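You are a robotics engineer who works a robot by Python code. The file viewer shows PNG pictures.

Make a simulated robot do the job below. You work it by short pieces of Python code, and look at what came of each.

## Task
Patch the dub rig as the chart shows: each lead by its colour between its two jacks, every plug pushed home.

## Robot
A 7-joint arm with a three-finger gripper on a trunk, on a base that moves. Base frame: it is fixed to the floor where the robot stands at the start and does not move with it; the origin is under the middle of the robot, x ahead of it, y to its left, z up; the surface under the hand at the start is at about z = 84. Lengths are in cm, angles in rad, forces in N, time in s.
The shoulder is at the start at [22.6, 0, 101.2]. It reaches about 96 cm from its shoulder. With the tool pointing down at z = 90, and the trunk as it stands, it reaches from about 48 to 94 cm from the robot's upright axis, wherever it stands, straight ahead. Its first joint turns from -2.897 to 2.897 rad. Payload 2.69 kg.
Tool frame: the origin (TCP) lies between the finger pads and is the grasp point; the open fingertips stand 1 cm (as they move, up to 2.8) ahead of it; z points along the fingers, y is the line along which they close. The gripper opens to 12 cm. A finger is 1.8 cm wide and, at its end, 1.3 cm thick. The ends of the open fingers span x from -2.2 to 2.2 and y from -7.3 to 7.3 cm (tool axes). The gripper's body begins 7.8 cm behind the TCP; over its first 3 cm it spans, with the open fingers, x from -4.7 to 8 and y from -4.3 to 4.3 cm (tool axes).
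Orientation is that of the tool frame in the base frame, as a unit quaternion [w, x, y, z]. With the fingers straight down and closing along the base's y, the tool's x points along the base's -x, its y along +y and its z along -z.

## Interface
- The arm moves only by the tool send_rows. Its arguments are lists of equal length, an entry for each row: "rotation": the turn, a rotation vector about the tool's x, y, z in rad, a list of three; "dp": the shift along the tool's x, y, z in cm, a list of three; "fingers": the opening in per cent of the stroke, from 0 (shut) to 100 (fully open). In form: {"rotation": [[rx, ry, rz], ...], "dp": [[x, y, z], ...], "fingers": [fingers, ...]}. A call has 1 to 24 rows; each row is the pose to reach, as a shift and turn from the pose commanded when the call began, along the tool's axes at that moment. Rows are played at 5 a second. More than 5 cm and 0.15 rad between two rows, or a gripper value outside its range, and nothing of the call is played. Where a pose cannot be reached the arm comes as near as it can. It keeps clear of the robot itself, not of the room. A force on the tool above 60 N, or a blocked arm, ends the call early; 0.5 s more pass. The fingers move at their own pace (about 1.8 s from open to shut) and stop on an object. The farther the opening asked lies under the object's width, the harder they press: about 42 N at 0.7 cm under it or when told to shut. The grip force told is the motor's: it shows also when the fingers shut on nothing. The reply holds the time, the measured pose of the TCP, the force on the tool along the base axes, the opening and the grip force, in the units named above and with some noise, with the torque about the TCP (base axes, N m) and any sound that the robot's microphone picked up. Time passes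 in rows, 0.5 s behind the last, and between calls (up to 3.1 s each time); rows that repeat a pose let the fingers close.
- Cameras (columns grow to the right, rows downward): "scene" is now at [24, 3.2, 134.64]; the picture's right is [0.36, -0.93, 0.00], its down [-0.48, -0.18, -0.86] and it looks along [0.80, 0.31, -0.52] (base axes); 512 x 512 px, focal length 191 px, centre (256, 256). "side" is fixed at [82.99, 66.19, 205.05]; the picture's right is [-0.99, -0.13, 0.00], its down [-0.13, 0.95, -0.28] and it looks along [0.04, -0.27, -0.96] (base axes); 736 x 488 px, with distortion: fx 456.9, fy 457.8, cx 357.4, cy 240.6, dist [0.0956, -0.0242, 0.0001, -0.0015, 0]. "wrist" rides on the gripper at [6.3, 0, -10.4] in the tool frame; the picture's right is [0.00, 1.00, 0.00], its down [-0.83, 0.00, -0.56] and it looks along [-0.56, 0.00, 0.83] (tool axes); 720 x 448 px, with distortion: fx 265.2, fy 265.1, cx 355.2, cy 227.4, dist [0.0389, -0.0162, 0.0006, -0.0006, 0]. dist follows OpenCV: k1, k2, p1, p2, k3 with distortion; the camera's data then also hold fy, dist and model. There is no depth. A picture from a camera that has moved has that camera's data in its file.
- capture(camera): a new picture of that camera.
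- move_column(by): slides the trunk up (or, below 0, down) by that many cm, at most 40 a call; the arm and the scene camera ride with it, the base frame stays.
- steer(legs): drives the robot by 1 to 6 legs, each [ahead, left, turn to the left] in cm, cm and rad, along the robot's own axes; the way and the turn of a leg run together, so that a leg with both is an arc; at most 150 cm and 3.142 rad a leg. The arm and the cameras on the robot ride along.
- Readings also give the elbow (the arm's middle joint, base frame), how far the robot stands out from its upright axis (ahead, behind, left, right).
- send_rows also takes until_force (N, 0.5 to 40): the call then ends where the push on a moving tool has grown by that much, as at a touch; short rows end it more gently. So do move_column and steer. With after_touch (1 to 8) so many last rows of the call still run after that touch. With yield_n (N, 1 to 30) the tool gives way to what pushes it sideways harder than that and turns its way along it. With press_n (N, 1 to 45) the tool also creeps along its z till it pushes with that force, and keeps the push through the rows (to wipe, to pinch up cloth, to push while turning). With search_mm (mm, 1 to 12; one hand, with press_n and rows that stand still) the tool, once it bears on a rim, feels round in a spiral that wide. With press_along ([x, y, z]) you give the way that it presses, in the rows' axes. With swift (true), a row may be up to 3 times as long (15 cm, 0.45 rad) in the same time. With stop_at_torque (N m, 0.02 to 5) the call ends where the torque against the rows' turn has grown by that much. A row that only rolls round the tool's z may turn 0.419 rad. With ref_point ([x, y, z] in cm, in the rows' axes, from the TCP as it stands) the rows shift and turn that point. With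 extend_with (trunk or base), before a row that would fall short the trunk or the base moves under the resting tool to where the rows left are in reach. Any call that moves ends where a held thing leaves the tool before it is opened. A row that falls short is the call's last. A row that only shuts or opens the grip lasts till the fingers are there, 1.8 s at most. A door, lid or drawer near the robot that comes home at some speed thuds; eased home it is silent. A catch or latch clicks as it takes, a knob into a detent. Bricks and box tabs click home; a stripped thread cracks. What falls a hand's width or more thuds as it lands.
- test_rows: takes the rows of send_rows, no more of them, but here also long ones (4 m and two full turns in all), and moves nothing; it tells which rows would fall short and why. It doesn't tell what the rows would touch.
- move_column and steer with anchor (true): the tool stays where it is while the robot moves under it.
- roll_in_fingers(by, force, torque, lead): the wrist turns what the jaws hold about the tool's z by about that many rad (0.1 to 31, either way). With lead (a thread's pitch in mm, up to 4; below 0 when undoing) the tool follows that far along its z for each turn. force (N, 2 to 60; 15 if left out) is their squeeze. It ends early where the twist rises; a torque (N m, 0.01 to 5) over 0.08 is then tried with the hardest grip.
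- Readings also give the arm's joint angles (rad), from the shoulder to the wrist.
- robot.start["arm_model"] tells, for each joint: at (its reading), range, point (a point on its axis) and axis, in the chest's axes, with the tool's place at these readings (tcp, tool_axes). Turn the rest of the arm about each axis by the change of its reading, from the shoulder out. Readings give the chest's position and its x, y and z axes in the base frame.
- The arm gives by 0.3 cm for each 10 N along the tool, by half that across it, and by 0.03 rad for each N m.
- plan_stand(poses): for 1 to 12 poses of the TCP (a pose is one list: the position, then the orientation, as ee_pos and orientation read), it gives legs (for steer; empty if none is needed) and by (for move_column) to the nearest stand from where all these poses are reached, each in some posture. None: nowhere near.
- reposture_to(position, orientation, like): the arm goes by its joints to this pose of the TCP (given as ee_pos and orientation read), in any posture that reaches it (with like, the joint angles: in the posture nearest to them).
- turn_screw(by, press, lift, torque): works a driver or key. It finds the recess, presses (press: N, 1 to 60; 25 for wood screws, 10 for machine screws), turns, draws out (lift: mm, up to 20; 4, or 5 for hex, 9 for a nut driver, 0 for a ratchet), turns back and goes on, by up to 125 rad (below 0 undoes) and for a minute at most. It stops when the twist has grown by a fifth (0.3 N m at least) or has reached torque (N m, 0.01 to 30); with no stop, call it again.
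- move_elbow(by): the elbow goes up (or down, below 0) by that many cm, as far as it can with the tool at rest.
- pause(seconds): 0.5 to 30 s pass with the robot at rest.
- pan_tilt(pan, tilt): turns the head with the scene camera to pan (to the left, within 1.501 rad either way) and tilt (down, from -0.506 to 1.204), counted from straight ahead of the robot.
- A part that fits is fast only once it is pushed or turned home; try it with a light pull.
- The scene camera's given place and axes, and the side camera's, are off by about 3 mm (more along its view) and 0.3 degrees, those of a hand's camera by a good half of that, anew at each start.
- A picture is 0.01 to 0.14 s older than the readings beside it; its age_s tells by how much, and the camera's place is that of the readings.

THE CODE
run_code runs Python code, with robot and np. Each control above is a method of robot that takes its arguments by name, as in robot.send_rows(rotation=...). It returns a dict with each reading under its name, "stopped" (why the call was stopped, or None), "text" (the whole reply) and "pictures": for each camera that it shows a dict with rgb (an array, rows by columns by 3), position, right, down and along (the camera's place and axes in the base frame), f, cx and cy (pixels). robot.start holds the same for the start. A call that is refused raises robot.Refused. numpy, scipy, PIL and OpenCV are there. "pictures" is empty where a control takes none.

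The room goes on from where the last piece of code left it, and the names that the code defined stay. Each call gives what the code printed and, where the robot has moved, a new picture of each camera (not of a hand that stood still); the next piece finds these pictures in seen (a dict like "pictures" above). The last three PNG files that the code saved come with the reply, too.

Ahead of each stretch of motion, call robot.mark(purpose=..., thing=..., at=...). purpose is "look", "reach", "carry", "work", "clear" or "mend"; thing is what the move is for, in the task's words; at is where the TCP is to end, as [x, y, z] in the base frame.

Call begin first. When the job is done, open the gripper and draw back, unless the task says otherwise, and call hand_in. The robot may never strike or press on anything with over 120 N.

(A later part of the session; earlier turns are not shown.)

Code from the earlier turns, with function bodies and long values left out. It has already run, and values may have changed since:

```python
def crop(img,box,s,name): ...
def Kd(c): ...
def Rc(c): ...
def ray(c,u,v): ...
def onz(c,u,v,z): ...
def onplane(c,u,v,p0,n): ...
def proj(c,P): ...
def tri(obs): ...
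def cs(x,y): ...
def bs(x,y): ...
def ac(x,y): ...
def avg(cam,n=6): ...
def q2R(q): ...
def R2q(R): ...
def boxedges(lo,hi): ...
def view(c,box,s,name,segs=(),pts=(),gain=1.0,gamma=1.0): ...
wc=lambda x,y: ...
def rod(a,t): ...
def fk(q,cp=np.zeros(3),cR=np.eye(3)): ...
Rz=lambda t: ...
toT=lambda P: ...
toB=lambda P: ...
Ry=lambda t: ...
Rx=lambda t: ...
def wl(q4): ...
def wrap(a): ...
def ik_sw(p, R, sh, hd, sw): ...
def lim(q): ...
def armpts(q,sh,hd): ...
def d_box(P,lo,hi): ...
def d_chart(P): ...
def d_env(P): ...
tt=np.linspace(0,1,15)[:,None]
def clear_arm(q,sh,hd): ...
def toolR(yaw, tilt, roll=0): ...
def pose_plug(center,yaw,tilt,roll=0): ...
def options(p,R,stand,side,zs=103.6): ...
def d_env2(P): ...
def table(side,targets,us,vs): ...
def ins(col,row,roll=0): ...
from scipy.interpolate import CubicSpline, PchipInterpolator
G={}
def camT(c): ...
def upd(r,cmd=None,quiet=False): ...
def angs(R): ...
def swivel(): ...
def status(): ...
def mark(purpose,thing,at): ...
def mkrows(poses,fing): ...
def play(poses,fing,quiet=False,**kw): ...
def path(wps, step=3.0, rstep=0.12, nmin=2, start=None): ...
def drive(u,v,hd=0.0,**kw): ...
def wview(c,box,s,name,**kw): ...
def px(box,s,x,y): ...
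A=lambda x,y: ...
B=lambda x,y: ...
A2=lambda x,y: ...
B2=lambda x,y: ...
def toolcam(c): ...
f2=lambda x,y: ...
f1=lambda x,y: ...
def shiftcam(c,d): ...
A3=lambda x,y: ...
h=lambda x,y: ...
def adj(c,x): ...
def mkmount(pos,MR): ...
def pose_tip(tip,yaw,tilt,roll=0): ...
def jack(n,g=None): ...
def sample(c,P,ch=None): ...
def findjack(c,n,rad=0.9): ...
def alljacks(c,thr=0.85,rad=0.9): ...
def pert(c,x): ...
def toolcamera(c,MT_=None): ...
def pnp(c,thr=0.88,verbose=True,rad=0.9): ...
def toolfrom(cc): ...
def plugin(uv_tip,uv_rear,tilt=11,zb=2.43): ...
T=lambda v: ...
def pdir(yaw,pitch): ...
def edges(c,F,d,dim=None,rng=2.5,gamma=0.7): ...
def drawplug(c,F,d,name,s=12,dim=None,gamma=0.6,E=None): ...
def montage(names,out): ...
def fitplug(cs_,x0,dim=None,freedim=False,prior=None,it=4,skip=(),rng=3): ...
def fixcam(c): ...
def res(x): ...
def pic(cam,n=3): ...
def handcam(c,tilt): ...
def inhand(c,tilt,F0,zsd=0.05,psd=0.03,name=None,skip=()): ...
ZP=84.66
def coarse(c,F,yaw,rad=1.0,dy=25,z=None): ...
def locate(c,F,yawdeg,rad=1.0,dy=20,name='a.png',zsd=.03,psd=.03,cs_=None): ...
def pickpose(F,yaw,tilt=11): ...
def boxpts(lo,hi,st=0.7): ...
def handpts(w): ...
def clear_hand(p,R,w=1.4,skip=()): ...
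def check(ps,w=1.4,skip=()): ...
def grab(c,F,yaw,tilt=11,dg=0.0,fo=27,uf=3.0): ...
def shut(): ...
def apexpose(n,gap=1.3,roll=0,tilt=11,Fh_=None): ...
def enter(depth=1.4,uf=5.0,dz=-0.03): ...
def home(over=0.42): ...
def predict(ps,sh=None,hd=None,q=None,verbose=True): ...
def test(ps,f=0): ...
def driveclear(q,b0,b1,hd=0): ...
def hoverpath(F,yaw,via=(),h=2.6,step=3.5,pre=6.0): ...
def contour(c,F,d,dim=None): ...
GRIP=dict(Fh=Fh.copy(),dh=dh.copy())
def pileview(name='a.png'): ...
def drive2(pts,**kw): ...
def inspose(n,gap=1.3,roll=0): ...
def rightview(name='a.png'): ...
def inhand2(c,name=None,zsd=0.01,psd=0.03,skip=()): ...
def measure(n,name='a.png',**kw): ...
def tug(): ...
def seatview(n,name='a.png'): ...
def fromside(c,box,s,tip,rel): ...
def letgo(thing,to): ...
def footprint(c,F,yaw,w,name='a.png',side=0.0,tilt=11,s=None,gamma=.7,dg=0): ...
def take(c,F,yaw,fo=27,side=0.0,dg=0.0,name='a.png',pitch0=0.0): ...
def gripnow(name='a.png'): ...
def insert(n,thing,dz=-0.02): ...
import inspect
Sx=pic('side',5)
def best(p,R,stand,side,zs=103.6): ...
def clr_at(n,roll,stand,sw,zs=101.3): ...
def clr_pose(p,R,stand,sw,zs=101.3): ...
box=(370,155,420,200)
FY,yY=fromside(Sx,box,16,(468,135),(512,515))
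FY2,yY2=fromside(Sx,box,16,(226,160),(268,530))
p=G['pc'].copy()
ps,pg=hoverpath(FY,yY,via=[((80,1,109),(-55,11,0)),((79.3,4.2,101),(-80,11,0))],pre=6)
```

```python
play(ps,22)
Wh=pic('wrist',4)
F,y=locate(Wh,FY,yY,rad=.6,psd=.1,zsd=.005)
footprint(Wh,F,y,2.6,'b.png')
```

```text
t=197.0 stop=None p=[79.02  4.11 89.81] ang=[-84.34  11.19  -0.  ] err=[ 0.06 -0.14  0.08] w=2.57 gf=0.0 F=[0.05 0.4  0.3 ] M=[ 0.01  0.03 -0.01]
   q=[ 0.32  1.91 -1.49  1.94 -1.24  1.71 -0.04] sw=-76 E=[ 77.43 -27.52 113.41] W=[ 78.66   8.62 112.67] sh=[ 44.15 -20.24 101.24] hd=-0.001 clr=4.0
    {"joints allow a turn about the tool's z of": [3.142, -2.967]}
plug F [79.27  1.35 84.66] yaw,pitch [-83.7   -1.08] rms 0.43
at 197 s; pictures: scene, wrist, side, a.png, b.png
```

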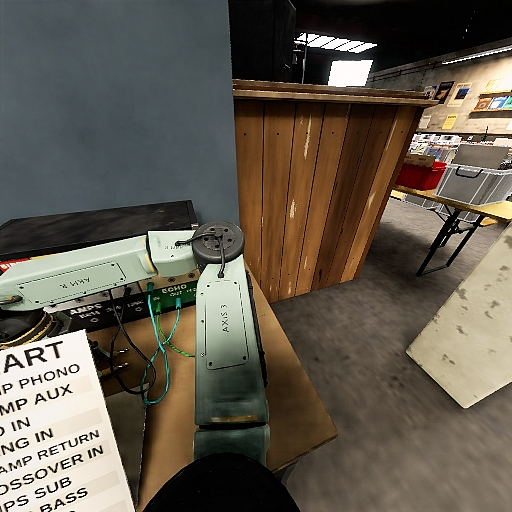

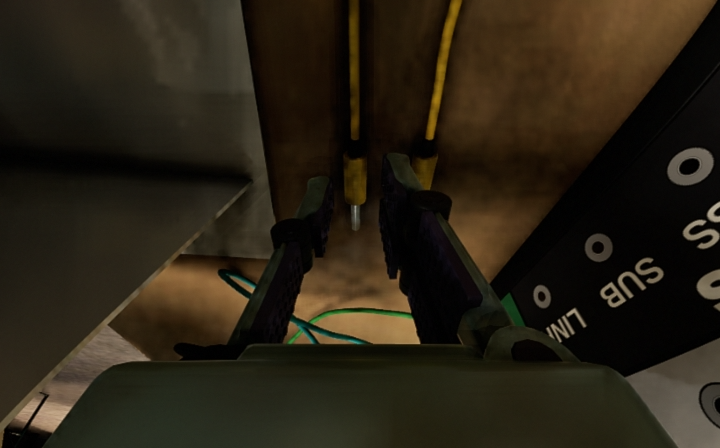

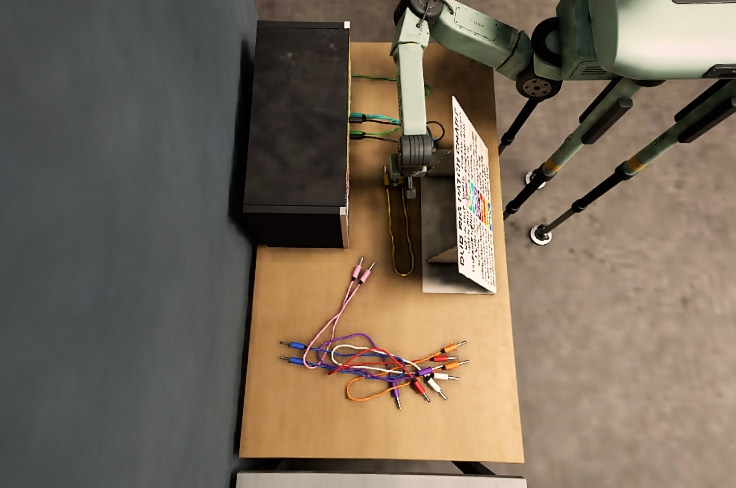

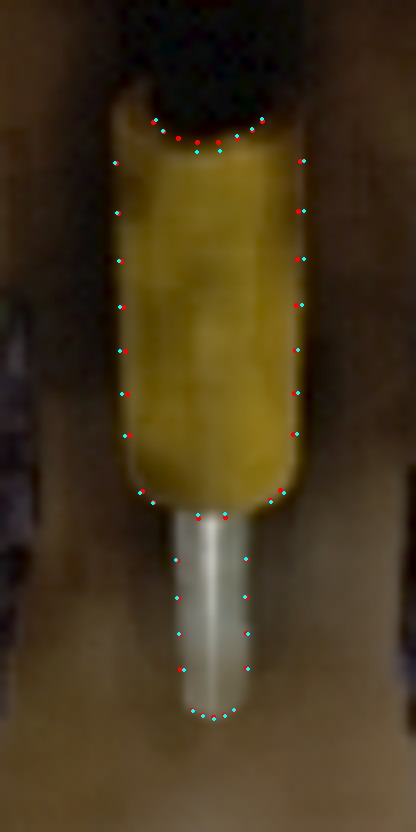

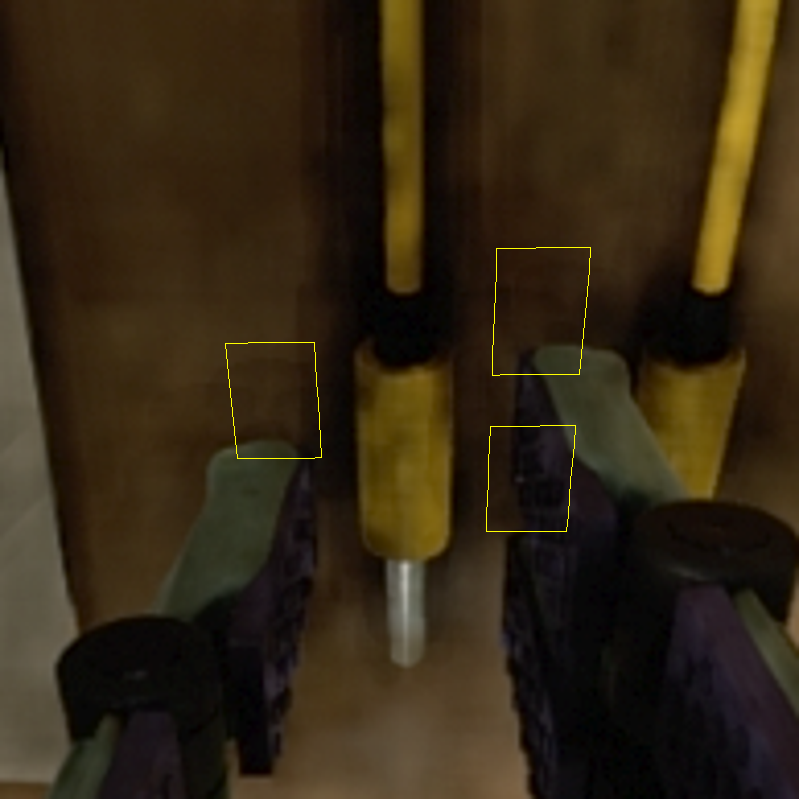

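```python
ok=take(Wh,F,y,fo=22,dg=0.06)
print(ok,GRIP)
pt,at=inspose('b2',1.7,-4)
p=G['pc'].copy()
ps=path([(p+[0.1,0.3,2.5],(-82,11,0)),((82,9.5,92.5),(-45,11,-1)),((84.3,12.6,91.6),(-8,11,-3.5)),(pt,at)],step=2.5)
check(ps);predict(ps);print(pt,at)
```

```text
delta [-0.14  0.26 -2.4 ]
touch [78.84  4.52 87.2 ] [-0.33  0.64  0.5 ]
t=201.2 stop=None p=[78.84  4.52 87.19] ang=[-84.21  10.9    0.39] err=[0.   0.   0.12] w=1.43 gf=42.0 F=[-0.23 -0.27  2.1 ] M=[-0.03 -0.02  0.03]
   q=[ 0.3   1.88 -1.54  1.96 -1.27  1.68 -0.03] sw=-76 E=[ 77.91 -27.22 112.19] W=[ 78.61   8.9  110.23] sh=[ 44.14 -20.25 101.25] hd=-0.001 clr=3.8
    {"joints allow a turn about the tool's z of": [3.142, -2.967]}
in hand: F [-2.7  -0.    2.93] yaw,pitch [ 0.03 -0.18] dz 0.0 rms 0.26
True {'Fh': array([-2.7 , -0.  ,  2.93]), 'dh': array([-0.98,  0.  ,  0.19])}
n 15 {'rig': (4.9, 14), 'chart': (5.5, 2), 'wrist-chart': 9.2}
pred q_end [ 0.21  1.79 -1.42  1.8  -1.52  1.6  -1.54] sw [-76, -76, -76, -76, -78, -81, -84, -85] -85 min clr 3.7 min lim 0.23
[85.67 13.22 90.82] (0, 11.180640571323297, -4)
at 201 s; pictures: scene, wrist, side, a.png
```

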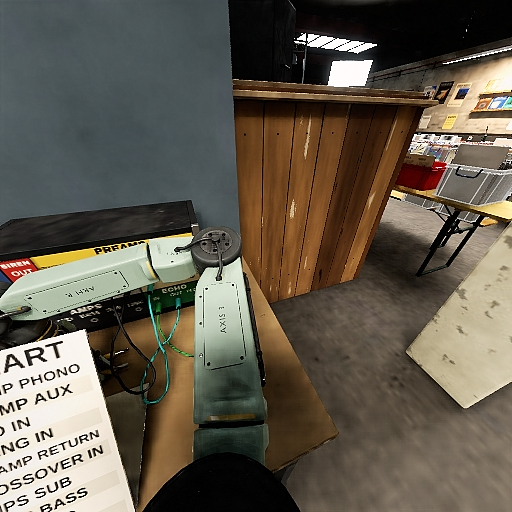

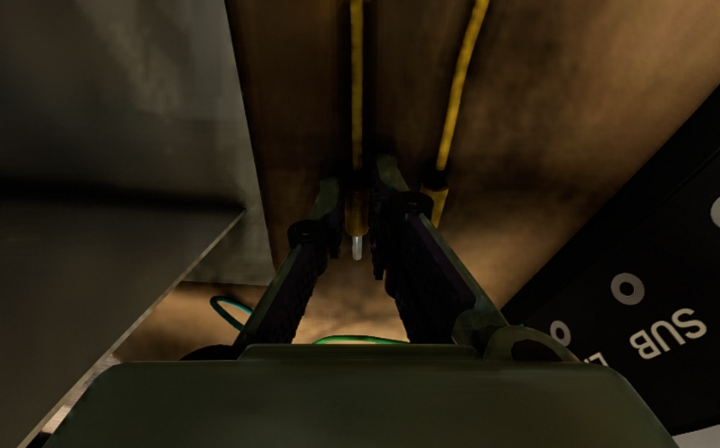

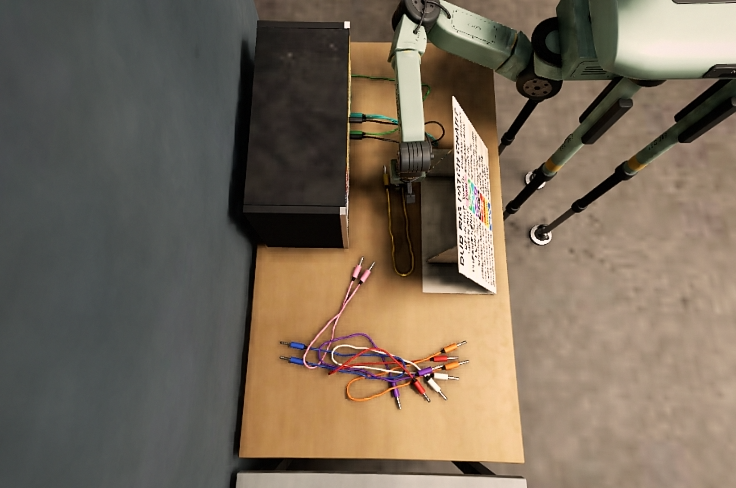

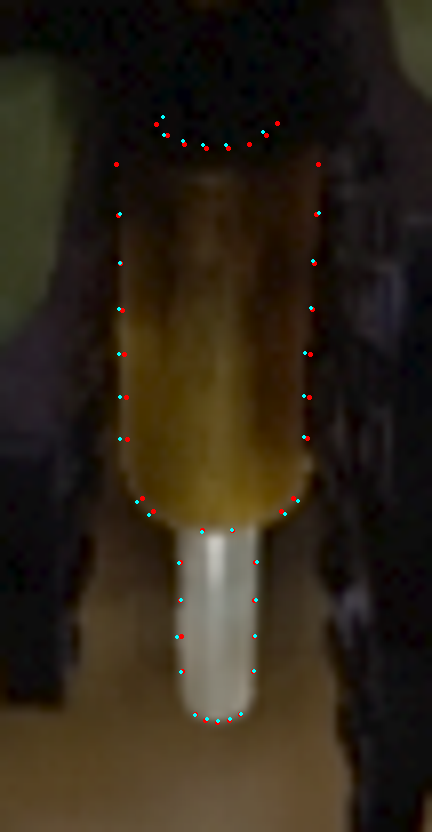

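```python
mark('carry','yellow lead, first plug to AMPS MID',pt)
play(ps,0)
measure('b2',skip=('bs',))
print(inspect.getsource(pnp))
```

```text
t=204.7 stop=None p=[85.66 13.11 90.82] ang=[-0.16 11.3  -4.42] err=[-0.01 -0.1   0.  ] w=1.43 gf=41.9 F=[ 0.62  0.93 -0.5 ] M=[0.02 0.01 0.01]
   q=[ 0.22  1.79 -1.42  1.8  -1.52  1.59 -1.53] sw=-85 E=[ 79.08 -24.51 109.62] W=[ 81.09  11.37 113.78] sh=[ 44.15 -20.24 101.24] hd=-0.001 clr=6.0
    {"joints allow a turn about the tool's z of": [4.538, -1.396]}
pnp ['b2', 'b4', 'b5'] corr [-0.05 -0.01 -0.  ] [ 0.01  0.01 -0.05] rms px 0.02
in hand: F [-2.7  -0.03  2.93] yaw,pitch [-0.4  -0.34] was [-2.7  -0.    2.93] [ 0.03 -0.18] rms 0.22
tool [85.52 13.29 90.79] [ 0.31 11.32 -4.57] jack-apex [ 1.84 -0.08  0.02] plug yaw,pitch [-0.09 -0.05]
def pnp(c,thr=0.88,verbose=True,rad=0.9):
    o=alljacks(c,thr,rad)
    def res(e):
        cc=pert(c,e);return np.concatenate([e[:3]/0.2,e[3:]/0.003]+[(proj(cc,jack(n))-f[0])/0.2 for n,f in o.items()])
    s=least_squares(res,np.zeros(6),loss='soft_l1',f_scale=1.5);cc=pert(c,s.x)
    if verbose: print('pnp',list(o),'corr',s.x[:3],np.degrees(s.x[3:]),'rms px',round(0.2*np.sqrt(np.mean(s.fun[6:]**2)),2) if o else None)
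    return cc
at 205 s; pictures: scene, wrist, side, a.png
```

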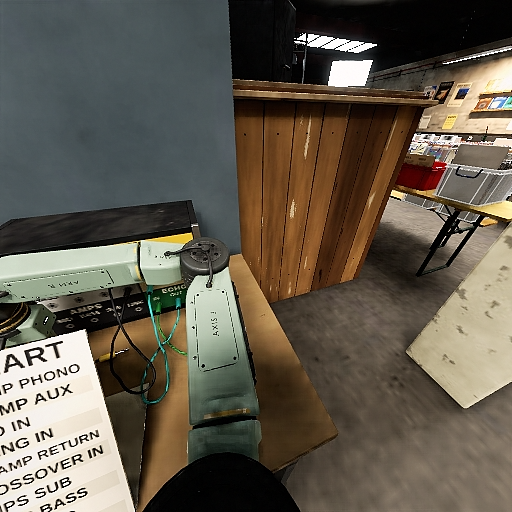

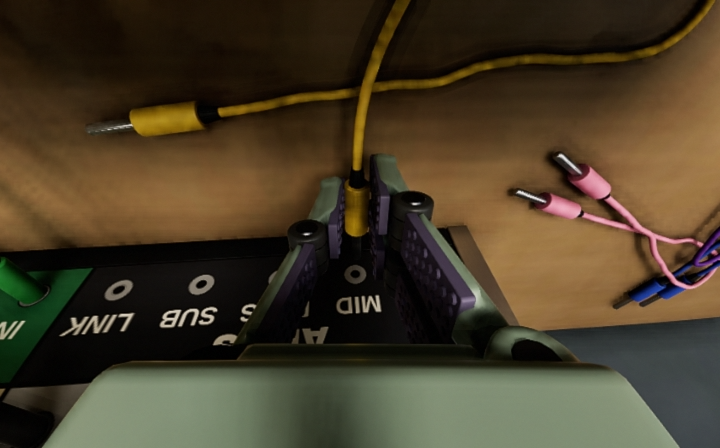

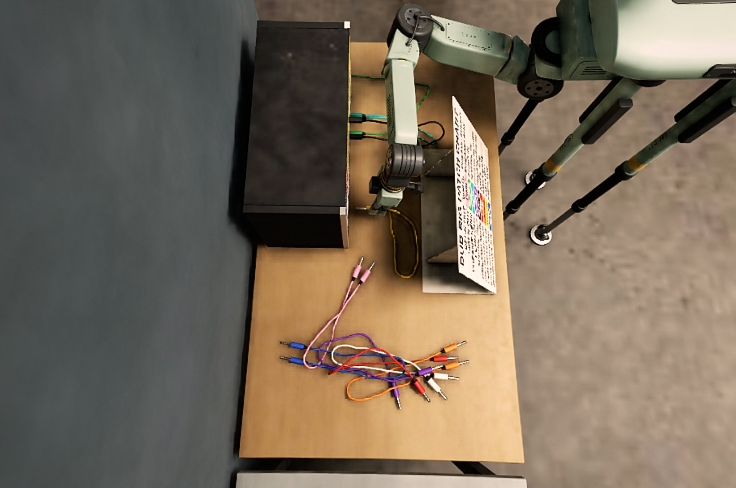

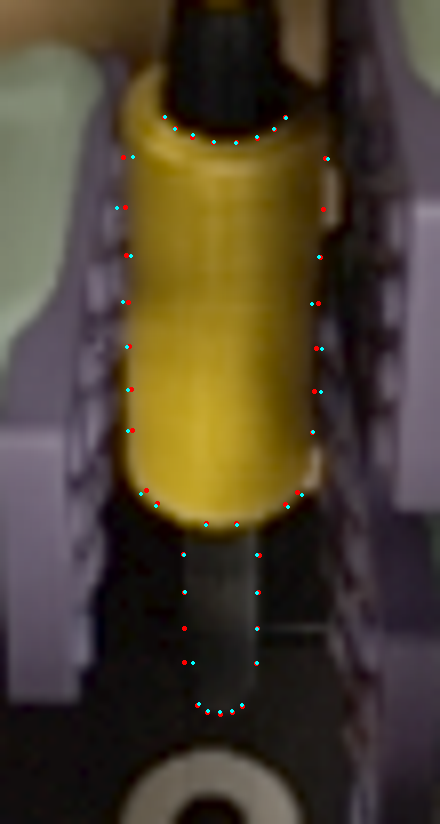

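```python
insert('b2','yellow lead, first plug into AMPS MID')
status()
Sx=pic('side',5)
box=(400,330,480,410)
view(Sx,box,10,'b.png',gamma=0.85)
```

```text
enter: stopped None depth 1.16 F [-1.95  0.54  0.1 ] M [ 0.03 -0.02  0.07] None
home: stopped None short 0.05 F [-11.18  -1.68   0.9 ] M [-0.03  0.19 -0.03] heard snap
tug: F [2.   2.38 1.2 ] moved -0.11 None
barrel front - jack [0.01 0.02 0.05]
t=209.4 stop=None p=[90.34 13.08 90.81] ang=[ 0.07 11.53 -4.27] err=[ 0.06 -0.06 -0.01] w=1.43 gf=42.1 F=[2.   2.38 1.2 ] M=[0.04 0.01 0.05]
   q=[ 0.2   1.78 -1.44  1.66 -1.54  1.58 -1.66] sw=-86 E=[ 79.25 -23.95 109.23] W=[ 85.79  11.33 113.81] sh=[ 44.17 -20.23 101.24] hd=-0.001 clr=1.9
    {"joints allow a turn about the tool's z of": [4.712, -1.222]}
at 209 s; pictures: scene, wrist, side, a.png, b.png
```

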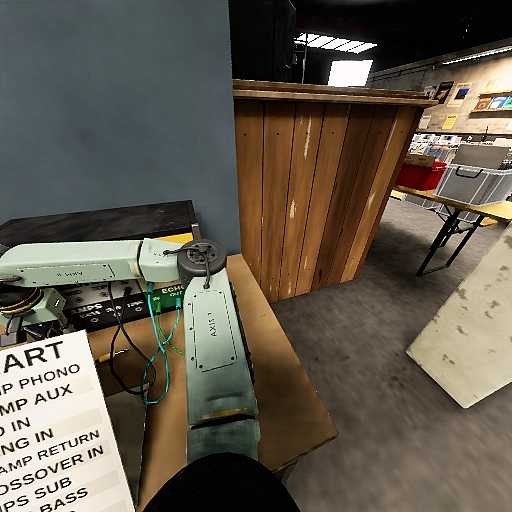

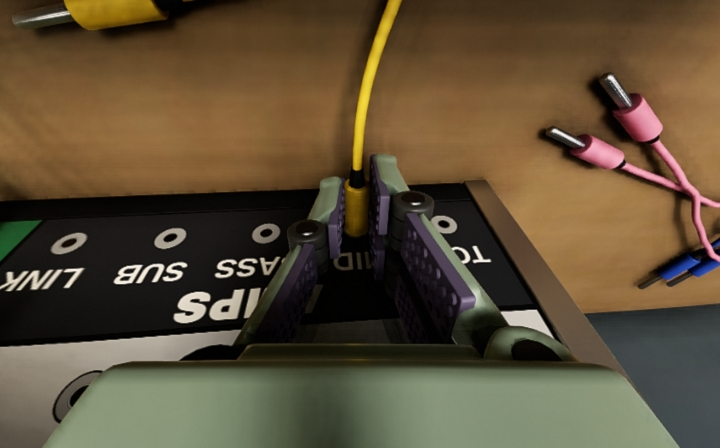

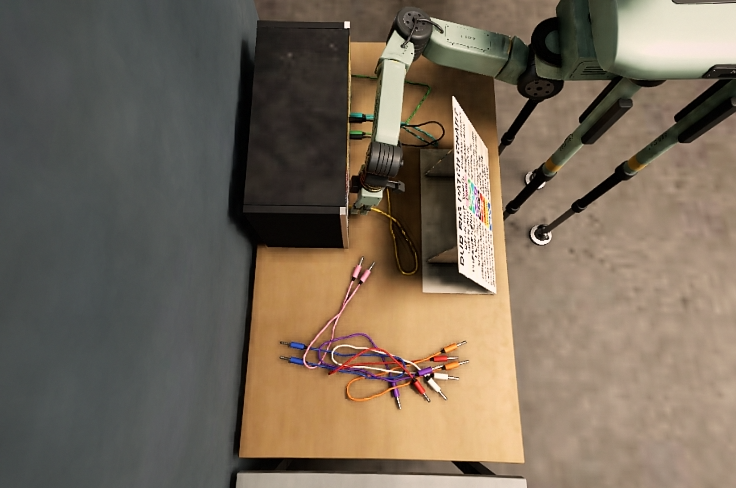

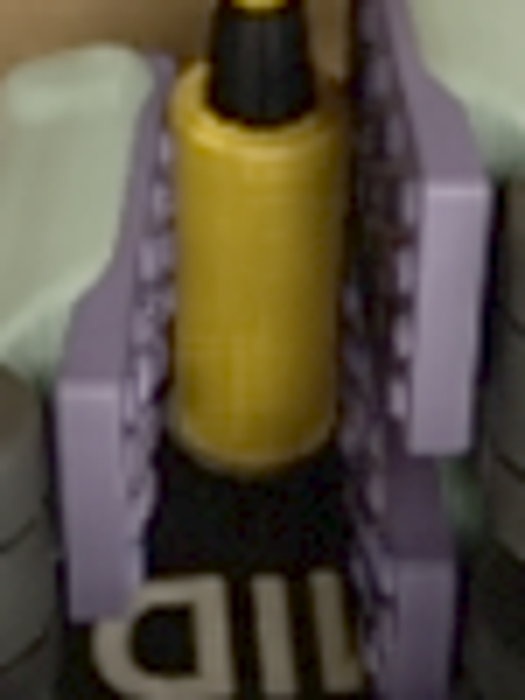

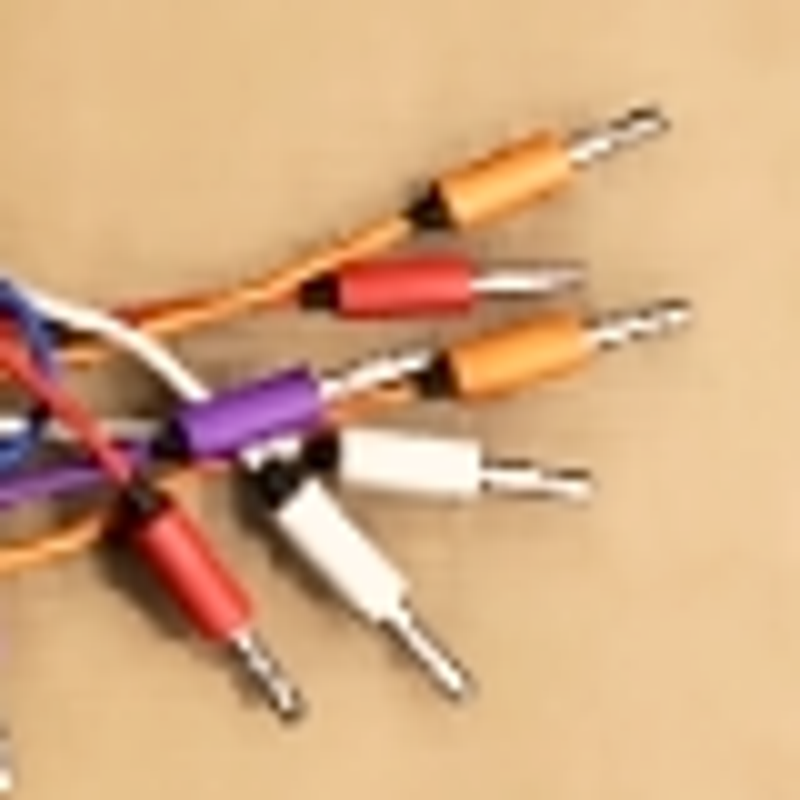

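```python
FO,yO=fromside(Sx,box,10,(664,115),(408,220));print(FO,yO)
FOb,yOb=fromside(Sx,box,10,(692,310),(413,381));print(FOb,yOb)
tg={'pick':pickpose(FO,yO),'l1':(np.array([63,45,100.]),toolR(*np.radians([-130,14]))),'l2':(np.array([68,44,118.]),toolR(*np.radians([-80,35]))),'l3':(np.array([76,48,138.]),toolR(*np.radians([-35,75]))),'hi':(np.array([82,52,163.]),toolR(*np.radians([-19,113])))}
for stand in [(17,76,0),(12,72,0),(8,66,0),(8,74,0),(4,60,0),(12,80,0)]:
    print(stand)
    for k,(p,R) in tg.items(): print('  ',k,[clr_pose(p,R,stand,-sw) for sw in (60,75,90,105)])
```

```text
[65.53 48.88 84.66] -157.4869689307024
[65.31 53.29 84.66] -165.11312250651048
(17, 76, 0)
   pick [(14.4, 10.7, 0.03, 1.72), (14.4, 9.9, 0.26, 1.72), (14.4, 9.0, 0.14, 1.7), (11.5, 8.1, -0.09, 1.64)]
   l1 [(14.4, 13.7, -0.09, 2.03), (14.4, 13.7, 0.13, 1.95), (14.4, 13.4, -0.03, 1.86), (14.4, 12.4, -0.24, 1.75)]
   l2 [(14.4, 29.2, -0.19, 2.06), (14.4, 27.6, -0.02, 1.9), (14.4, 24.7, -0.11, 1.74), (14.4, 20.4, -0.33, 1.58)]
   l3 [(14.4, 38.5, -0.21, 2.37), (14.4, 36.9, -0.08, 2.14), (14.4, 33.6, 0.04, 1.93), (14.4, 27.9, 0.15, 1.73)]
   hi [(14.4, 40.7, -0.38, 2.11), (14.4, 37.3, -0.26, 1.91), (14.4, 32.7, -0.14, 1.73), (14.4, 27.4, -0.04, 1.55)]
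(12, 72, 0)
   pick [(17.5, 9.9, 0.04, 1.53), (17.5, 8.8, 0.26, 1.54), (16.8, 7.7, 0.14, 1.52), (10.9, 6.6, -0.08, 1.46)]
   l1 [(17.5, 13.7, -0.09, 1.83), (17.5, 13.6, 0.13, 1.76), (17.5, 12.8, -0.05, 1.67), (17.5, 11.6, -0.26, 1.57)]
   l2 [(17.5, 28.6, -0.21, 1.81), (17.5, 26.4, -0.03, 1.67), (17.5, 22.8, -0.2, 1.52), (17.5, 18.2, -0.4, 1.37)]
   l3 [(17.5, 37.5, -0.22, 2.06), (17.5, 34.9, -0.09, 1.84), (17.5, 30.3, 0.04, 1.64), (17.5, 23.8, 0.16, 1.45)]
   hi [(17.5, 38.9, -0.39, 1.82), (17.5, 35.0, -0.26, 1.64), (17.5, 30.2, -0.15, 1.47), (17.5, 25.0, -0.04, 1.31)]
(8, 66, 0)
   pick [(20.4, 8.6, 0.05, 1.34), (19.1, 7.3, 0.27, 1.35), (14.6, 5.8, 0.14, 1.33), (9.6, 4.3, -0.07, 1.28)]
   l1 [(20.4, 13.7, -0.09, 1.64), (20.4, 13.1, 0.13, 1.57), (20.4, 11.9, -0.06, 1.48), (16.4, 10.4, -0.27, 1.38)]
   l2 [(20.4, 27.4, -0.21, 1.56), (20.4, 24.5, -0.09, 1.43), (20.4, 20.3, -0.29, 1.29), (15.4, 15.3, -0.5, 1.15)]
   l3 [(20.4, 35.6, -0.24, 1.74), (20.4, 31.5, -0.1, 1.53), (20.4, 26.0, 0.03, 1.34), (19.2, 19.2, 0.11, 1.16)]
   hi [(20.4, 36.4, -0.4, 1.52), (20.4, 32.1, -0.27, 1.36), (20.4, 27.1, -0.15, 1.2), (20.4, 22.2, -0.05, 1.05)]
(8, 74, 0)
   pick [(20.4, 10.4, 0.06, 1.43), (20.4, 9.5, 0.27, 1.45), (18.0, 8.7, 0.14, 1.43), (11.9, 7.9, -0.07, 1.39)]
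   l1 [(20.4, 13.7, -0.08, 1.69), (20.4, 13.7, 0.13, 1.65), (20.4, 13.1, -0.04, 1.58), (19.8, 12.1, -0.25, 1.49)]
   l2 [(20.4, 28.8, -0.22, 1.67), (20.4, 27.0, -0.04, 1.56), (20.4, 24.0, -0.15, 1.44), (20.4, 20.2, -0.35, 1.31)]
   l3 [(20.4, 37.9, -0.25, 1.93), (20.4, 35.8, -0.11, 1.74), (20.4, 31.8, 0.03, 1.57), (20.4, 25.9, 0.16, 1.39)]
   hi [(20.4, 39.7, -0.4, 1.64), (20.4, 36.3, -0.28, 1.5), (20.4, 32.2, -0.16, 1.37), (20.4, 27.6, -0.05, 1.23)]
(4, 60, 0)
   pick [(21.0, 7.5, 0.06, 1.14), (17.1, 5.9, 0.27, 1.15), (12.7, 4.3, 0.15, 1.14), (7.9, 2.7, -0.06, 1.09)]
   l1 [(23.5, 13.4, -0.08, 1.41), (23.5, 12.5, 0.12, 1.36), (20.3, 10.9, -0.07, 1.28), (14.2, 9.3, -0.28, 1.18)]
   l2 [(23.5, 26.1, -0.22, 1.29), (23.5, 22.7, -0.17, 1.18), (19.7, 18.4, -0.36, 1.06), (13.6, 13.6, -0.56, 0.93)]
   l3 [(23.5, 33.3, -0.26, 1.42), (23.5, 28.7, -0.11, 1.24), (22.8, 22.8, 0.03, 1.06), (16.5, 16.5, 0.01, 0.9)]
   hi [(23.5, 34.2, -0.41, 1.19), (23.5, 29.9, -0.28, 1.06), (23.5, 25.2, -0.16, 0.93), (20.9, 20.9, -0.05, 0.79)]
(12, 80, 0)
   pick [(17.5, 11.2, 0.06, 1.59), (17.5, 10.7, 0.27, 1.6), (17.5, 10.2, 0.14, 1.59), (12.8, 9.8, -0.08, 1.54)]
   l1 [(17.5, 13.7, -0.08, 1.84), (17.5, 13.7, 0.13, 1.8), (17.5, 13.6, -0.02, 1.73), (17.5, 13.0, -0.23, 1.64)]
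   l2 [(17.5, 29.5, -0.22, 1.87), (17.5, 28.3, -0.04, 1.76), (17.5, 26.1, -0.05, 1.63), (17.5, 22.9, -0.25, 1.5)]
   l3 [(17.5, 38.7, -0.25, 2.18), (17.5, 37.6, -0.11, 1.99), (17.5, 35.1, 0.03, 1.81), (17.5, 30.5, 0.16, 1.64)]
   hi [(17.5, 41.6, -0.4, 1.86), (17.5, 38.8, -0.28, 1.72), (17.5, 35.1, -0.16, 1.58), (17.5, 30.6, -0.05, 1.44)]
at 209 s; pictures: none, as the robot has not moved
```

```python
p=G['pc'].copy()
ps=path([(p+[-1,-.2,2],(0,11,-4)),((84,11,101),(-8,11,-2)),((81,3,113),(-35,8,0)),((80,-14,119),(-70,4,0)),((81,-33,119),(-105,2,0))],step=4.0,rstep=.13)
check(ps[2:],3.2);o=predict(ps);test(ps,27)
driveclear(o[-1][0],(21,-20),(6,68))
```

```text
n 17 {'rig': (4.7, 0), 'chart': (3.9, 2), 'wrist-chart': 15.5}
predict: no ik at [ 80.73   0.62 114.5 ]
pred q_end [ 0.36  2.14 -1.13  1.61 -1.08  1.99 -1.1 ] sw [-86, -86, -84, -83, -81, -80, -78, -80] -80 min clr 2.8 min lim 0.02
would fall short: row 10, 11, 12, 13, 14, 15, 16, 17, 18, 19 (row 10: joint 2, 6 at its end (1 is at the shoulder); short by 2.5 cm and 0.087 rad; no clear posture reaches the last pose from here; it does with the base 10.0 cm ahead and 0.0 to the left; it does with the tool turned by [0.157, -0.209, 0.0] rad about the base axes; with extend_with the robot looks for a place from which the rows are in reach)
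drive clearance arm/hand [2.94 3.34]
at 209 s; pictures: scene, wrist, side
```

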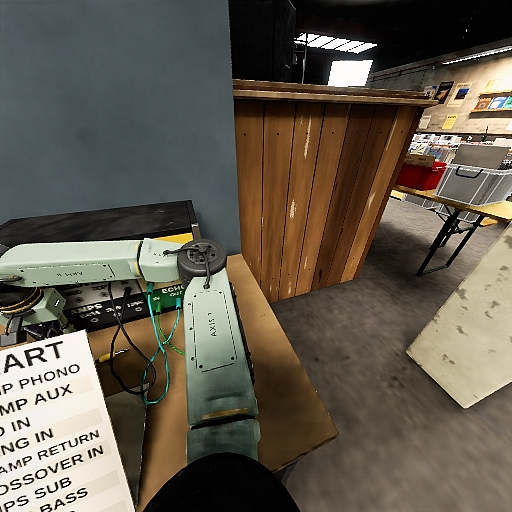

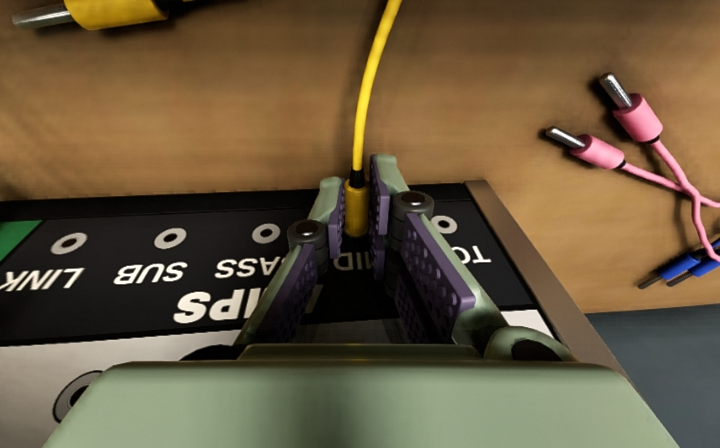

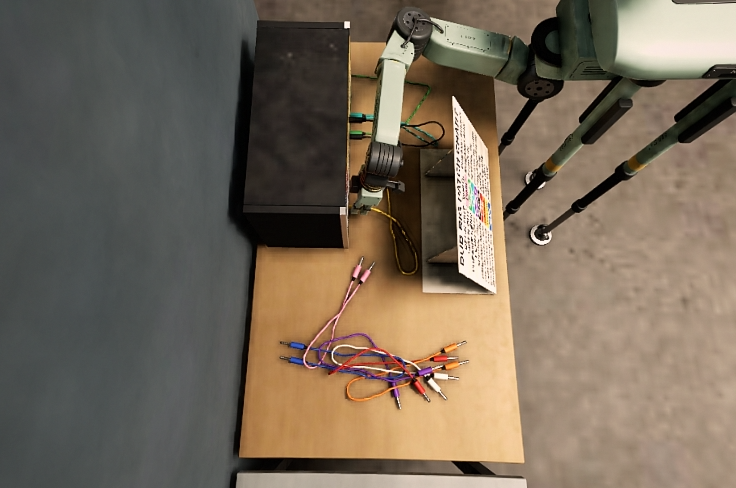

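```python
def toolR2(spin,lean,roll): return toolR(0,lean,roll)@Rz(-spin)
def angs2(R,near=0):
    z=R[:,2];lean=np.arcsin(z[0])
    best_=None
    for sg in (1,-1):
        roll=sg*np.arctan2(z[1],-z[2]);B=toolR(0,lean,roll)
        if np.linalg.norm(B[:,2]-z)<1e-6: best_=(roll,B)
    roll,B=best_;M=B.T@R;spin=-np.degrees(np.arctan2(M[1,0],M[0,0]));spin+=360*round((near-spin)/360)
    return np.array([spin,np.degrees(lean),np.degrees(roll)])
def A2(yaw,tilt=11,roll=0): return tuple(angs2(toolR(*np.radians([yaw,tilt,roll])),yaw))
def path2(wps,step=3.0,rstep=0.12,near=0):
    s0=(G['pc'],angs2(G['Rc'],near))
    X_=np.array([np.r_[s0[0],s0[1]]]+[np.r_[p,a] for p,a in wps],float)
    d=np.maximum(np.linalg.norm(np.diff(X_[:,:3],axis=0),axis=1)/step,np.radians(np.linalg.norm(np.diff(X_[:,3:],axis=0),axis=1))/rstep)+1e-6
    s=np.r_[0,np.cumsum(d)];f=PchipInterpolator(s,X_)
    ss=np.linspace(0,s[-1],400);Y=f(ss)
    c=np.r_[0,np.cumsum(np.maximum(np.linalg.norm(np.diff(Y[:,:3],axis=0),axis=1)/step,np.radians(np.linalg.norm(np.diff(Y[:,3:],axis=0),axis=1))/rstep)+1e-9)]
    n=max(2,int(np.ceil(c[-1]+1.5)));v=np.minimum(1,np.minimum(np.arange(1,n+1),np.arange(n,0,-1))/2.4);k=np.cumsum(v)/v.sum()*c[-1]
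    Z=f(np.interp(k,c,ss))
    return [(z[:3],toolR2(*np.radians(z[3:]))) for z in Z]
print(angs2(G['Rc']),A2(-157.5))
p=G['pc'].copy()
ps=path2([(p+[-1,-.2,2],(0,11,-4)),((85.5,11,101),(-8,13,-3)),((84,3,113),(-35,22,-4)),((82,-14,119),(-70,28,0)),((81,-33,119),(-105,27,6))],step=4.0,rstep=.13)
check(ps[2:],3.2);o=predict(ps);test(ps,27)
driveclear(o[-1][0],(21,-20),(6,68))
```

```text
[ 0.   11.18 -4.  ] (np.float64(-157.12189560497296), np.float64(-10.15341821651353), np.float64(4.254175959972374))
n 17 {'rig': (4.1, 0), 'chart': (5.3, 2), 'wrist-chart': 16.0}
pred q_end [ 1.37  1.92 -0.65  1.89 -1.27  1.97 -0.61] sw [-86, -83, -80, -81, -89, -101, -105] -105 min clr 2.9 min lim 0.02
every row is in reach
drive clearance arm/hand [12.57  4.22]
at 209 s; pictures: scene, wrist, side
```

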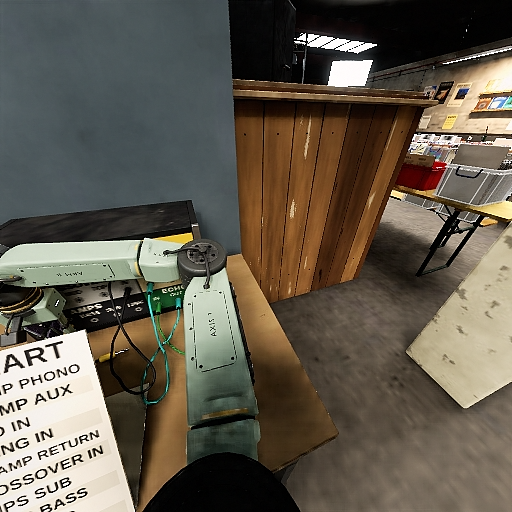

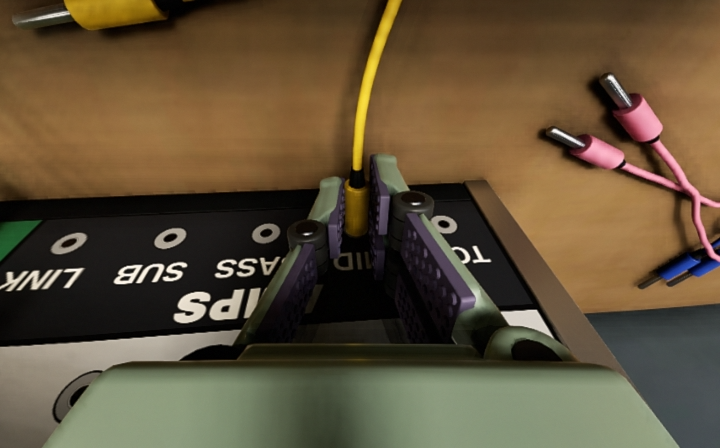

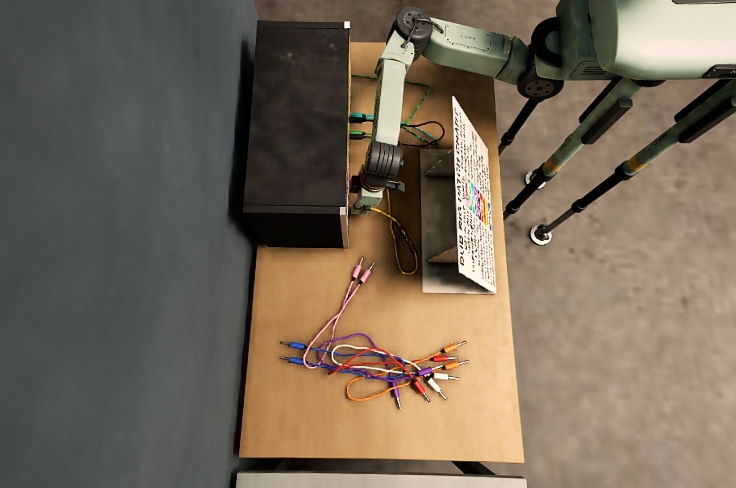

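```python
letgo('yellow lead, first plug',(81,-31,120))
p=G['pc'].copy()
ps=path2([(p+[-1,-.2,2],(0,11,-4)),((85.5,11,101),(-8,13,-3)),((84,3,113),(-35,23,-4)),((82.5,-13,119.5),(-70,30,0)),((82,-31,120.5),(-105,32,4))],step=4.0,rstep=.13)
check(ps[2:],3.2)
play(ps,27)
driveclear(G['q'],G['base'],(6,68))
pg,_=pickpose(FO,yO)
mark('reach','orange lead, first plug',pg)
drive(6,68,0)
ps=path2([((68.5,53,107),(-138,8,4)),(pg+[0.5,0.2,8.6],A2(yO)),(pg+[0,0,2.6],A2(yO))],step=3.5,rstep=.13,near=-100)
check(ps,2.6);o=predict(ps);test(ps,22)
```

```text
n 16 {'rig': (4.3, 0), 'chart': (5.2, 1), 'wrist-chart': 16.1}
t=214.4 stop=None p=[ 82.05 -31.27 120.35] ang=[-105.48   -4.93  -31.85] err=[ 0.05 -0.27 -0.15] w=3.23 gf=0.0 F=[0.02 0.2  0.1 ] M=[ 0.01 -0.03  0.  ]
   q=[ 1.38  1.95 -0.64  1.9  -1.27  1.87 -0.58] sw=-103 E=[ 52.16 -51.6  117.27] W=[ 69.56 -29.86 140.35] sh=[ 44.04 -20.22 101.22] hd=-0.001 clr=12.4
    {"joints allow a turn about the tool's z of": [0.349, -2.443]}
drive clearance arm/hand [12.39  5.5 ]
t=221.6 stop=None p=[ 66.73  56.32 120.42] ang=[-105.3    -4.88  -31.86] err=[0. 0. 0.] w=3.23 gf=0.0 F=[ 1.43 -0.67  0.3 ] M=[-0.02 -0.01  0.02]
   q=[ 1.38  1.96 -0.64  1.9  -1.27  1.87 -0.58] sw=-103 E=[ 37.08  35.83 117.37] W=[ 54.31  57.74 140.42] sh=[ 28.74  67.13 101.26] hd=0.006 clr=21.8
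n 13 {'wrist-chart': 16.7}
pred q_end [ 1.31  1.74 -1.39  1.89 -1.31  1.87  0.23] sw [-101, -98, -95, -92, -89, -88, -88] -88 min clr 7.4 min lim 0.04
every row is in reach
at 222 s; pictures: scene, wrist, side
```

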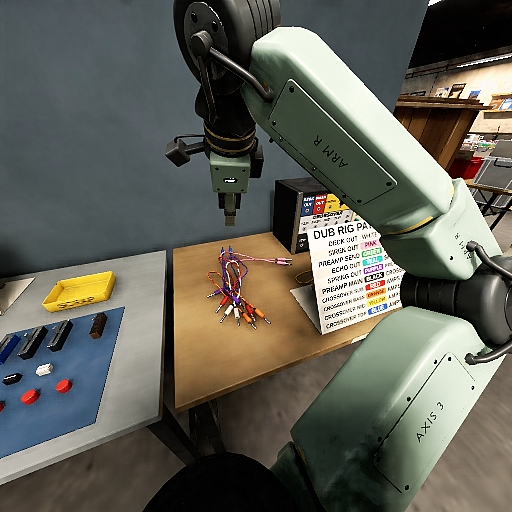

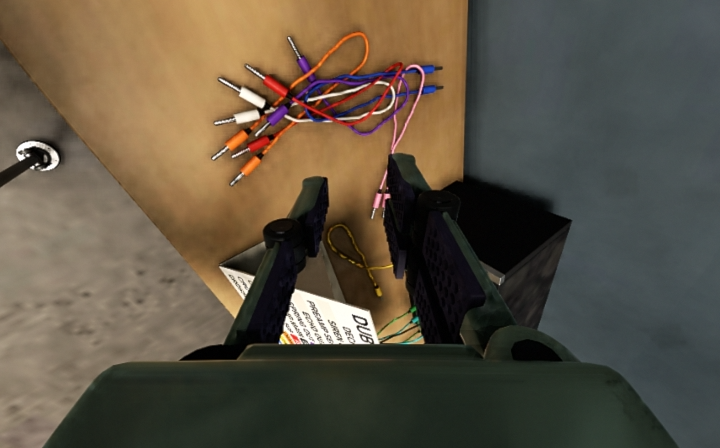

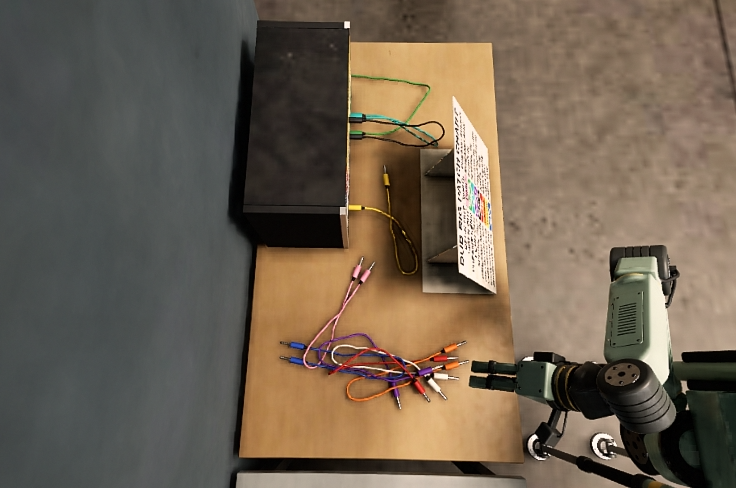

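```python
W0=pic('wrist',4);view(W0,(200,20,460,200),5,'c.png',gamma=.85)
play(ps,22)
Wh=pic('wrist',4)
F,y=locate(Wh,FO,yO,rad=.6,psd=.1,zsd=.005)
footprint(Wh,F,y,2.4,'b.png')
```

```text
t=224.6 stop=None p=[68.48 49.99 89.69] ang=[-157.59   11.05   -0.08] err=[ 0.08 -0.07 -0.04] w=2.6 gf=0.0 F=[0.87 0.5  0.4 ] M=[-0.04 -0.01  0.01]
   q=[ 1.32  1.86 -1.47  1.89 -1.23  1.76  0.2 ] sw=-80 E=[ 40.84  34.73 111.76] W=[ 72.63  51.95 112.89] sh=[ 28.72  67.16 101.26] hd=0.006 clr=8.2
    {"joints allow a turn about the tool's z of": [1.396, -3.142]}
plug F [65.33 48.8  84.66] yaw,pitch [-156.92   -7.06] rms 0.41
at 225 s; pictures: scene, wrist, side, c.png, a.png, b.png
```

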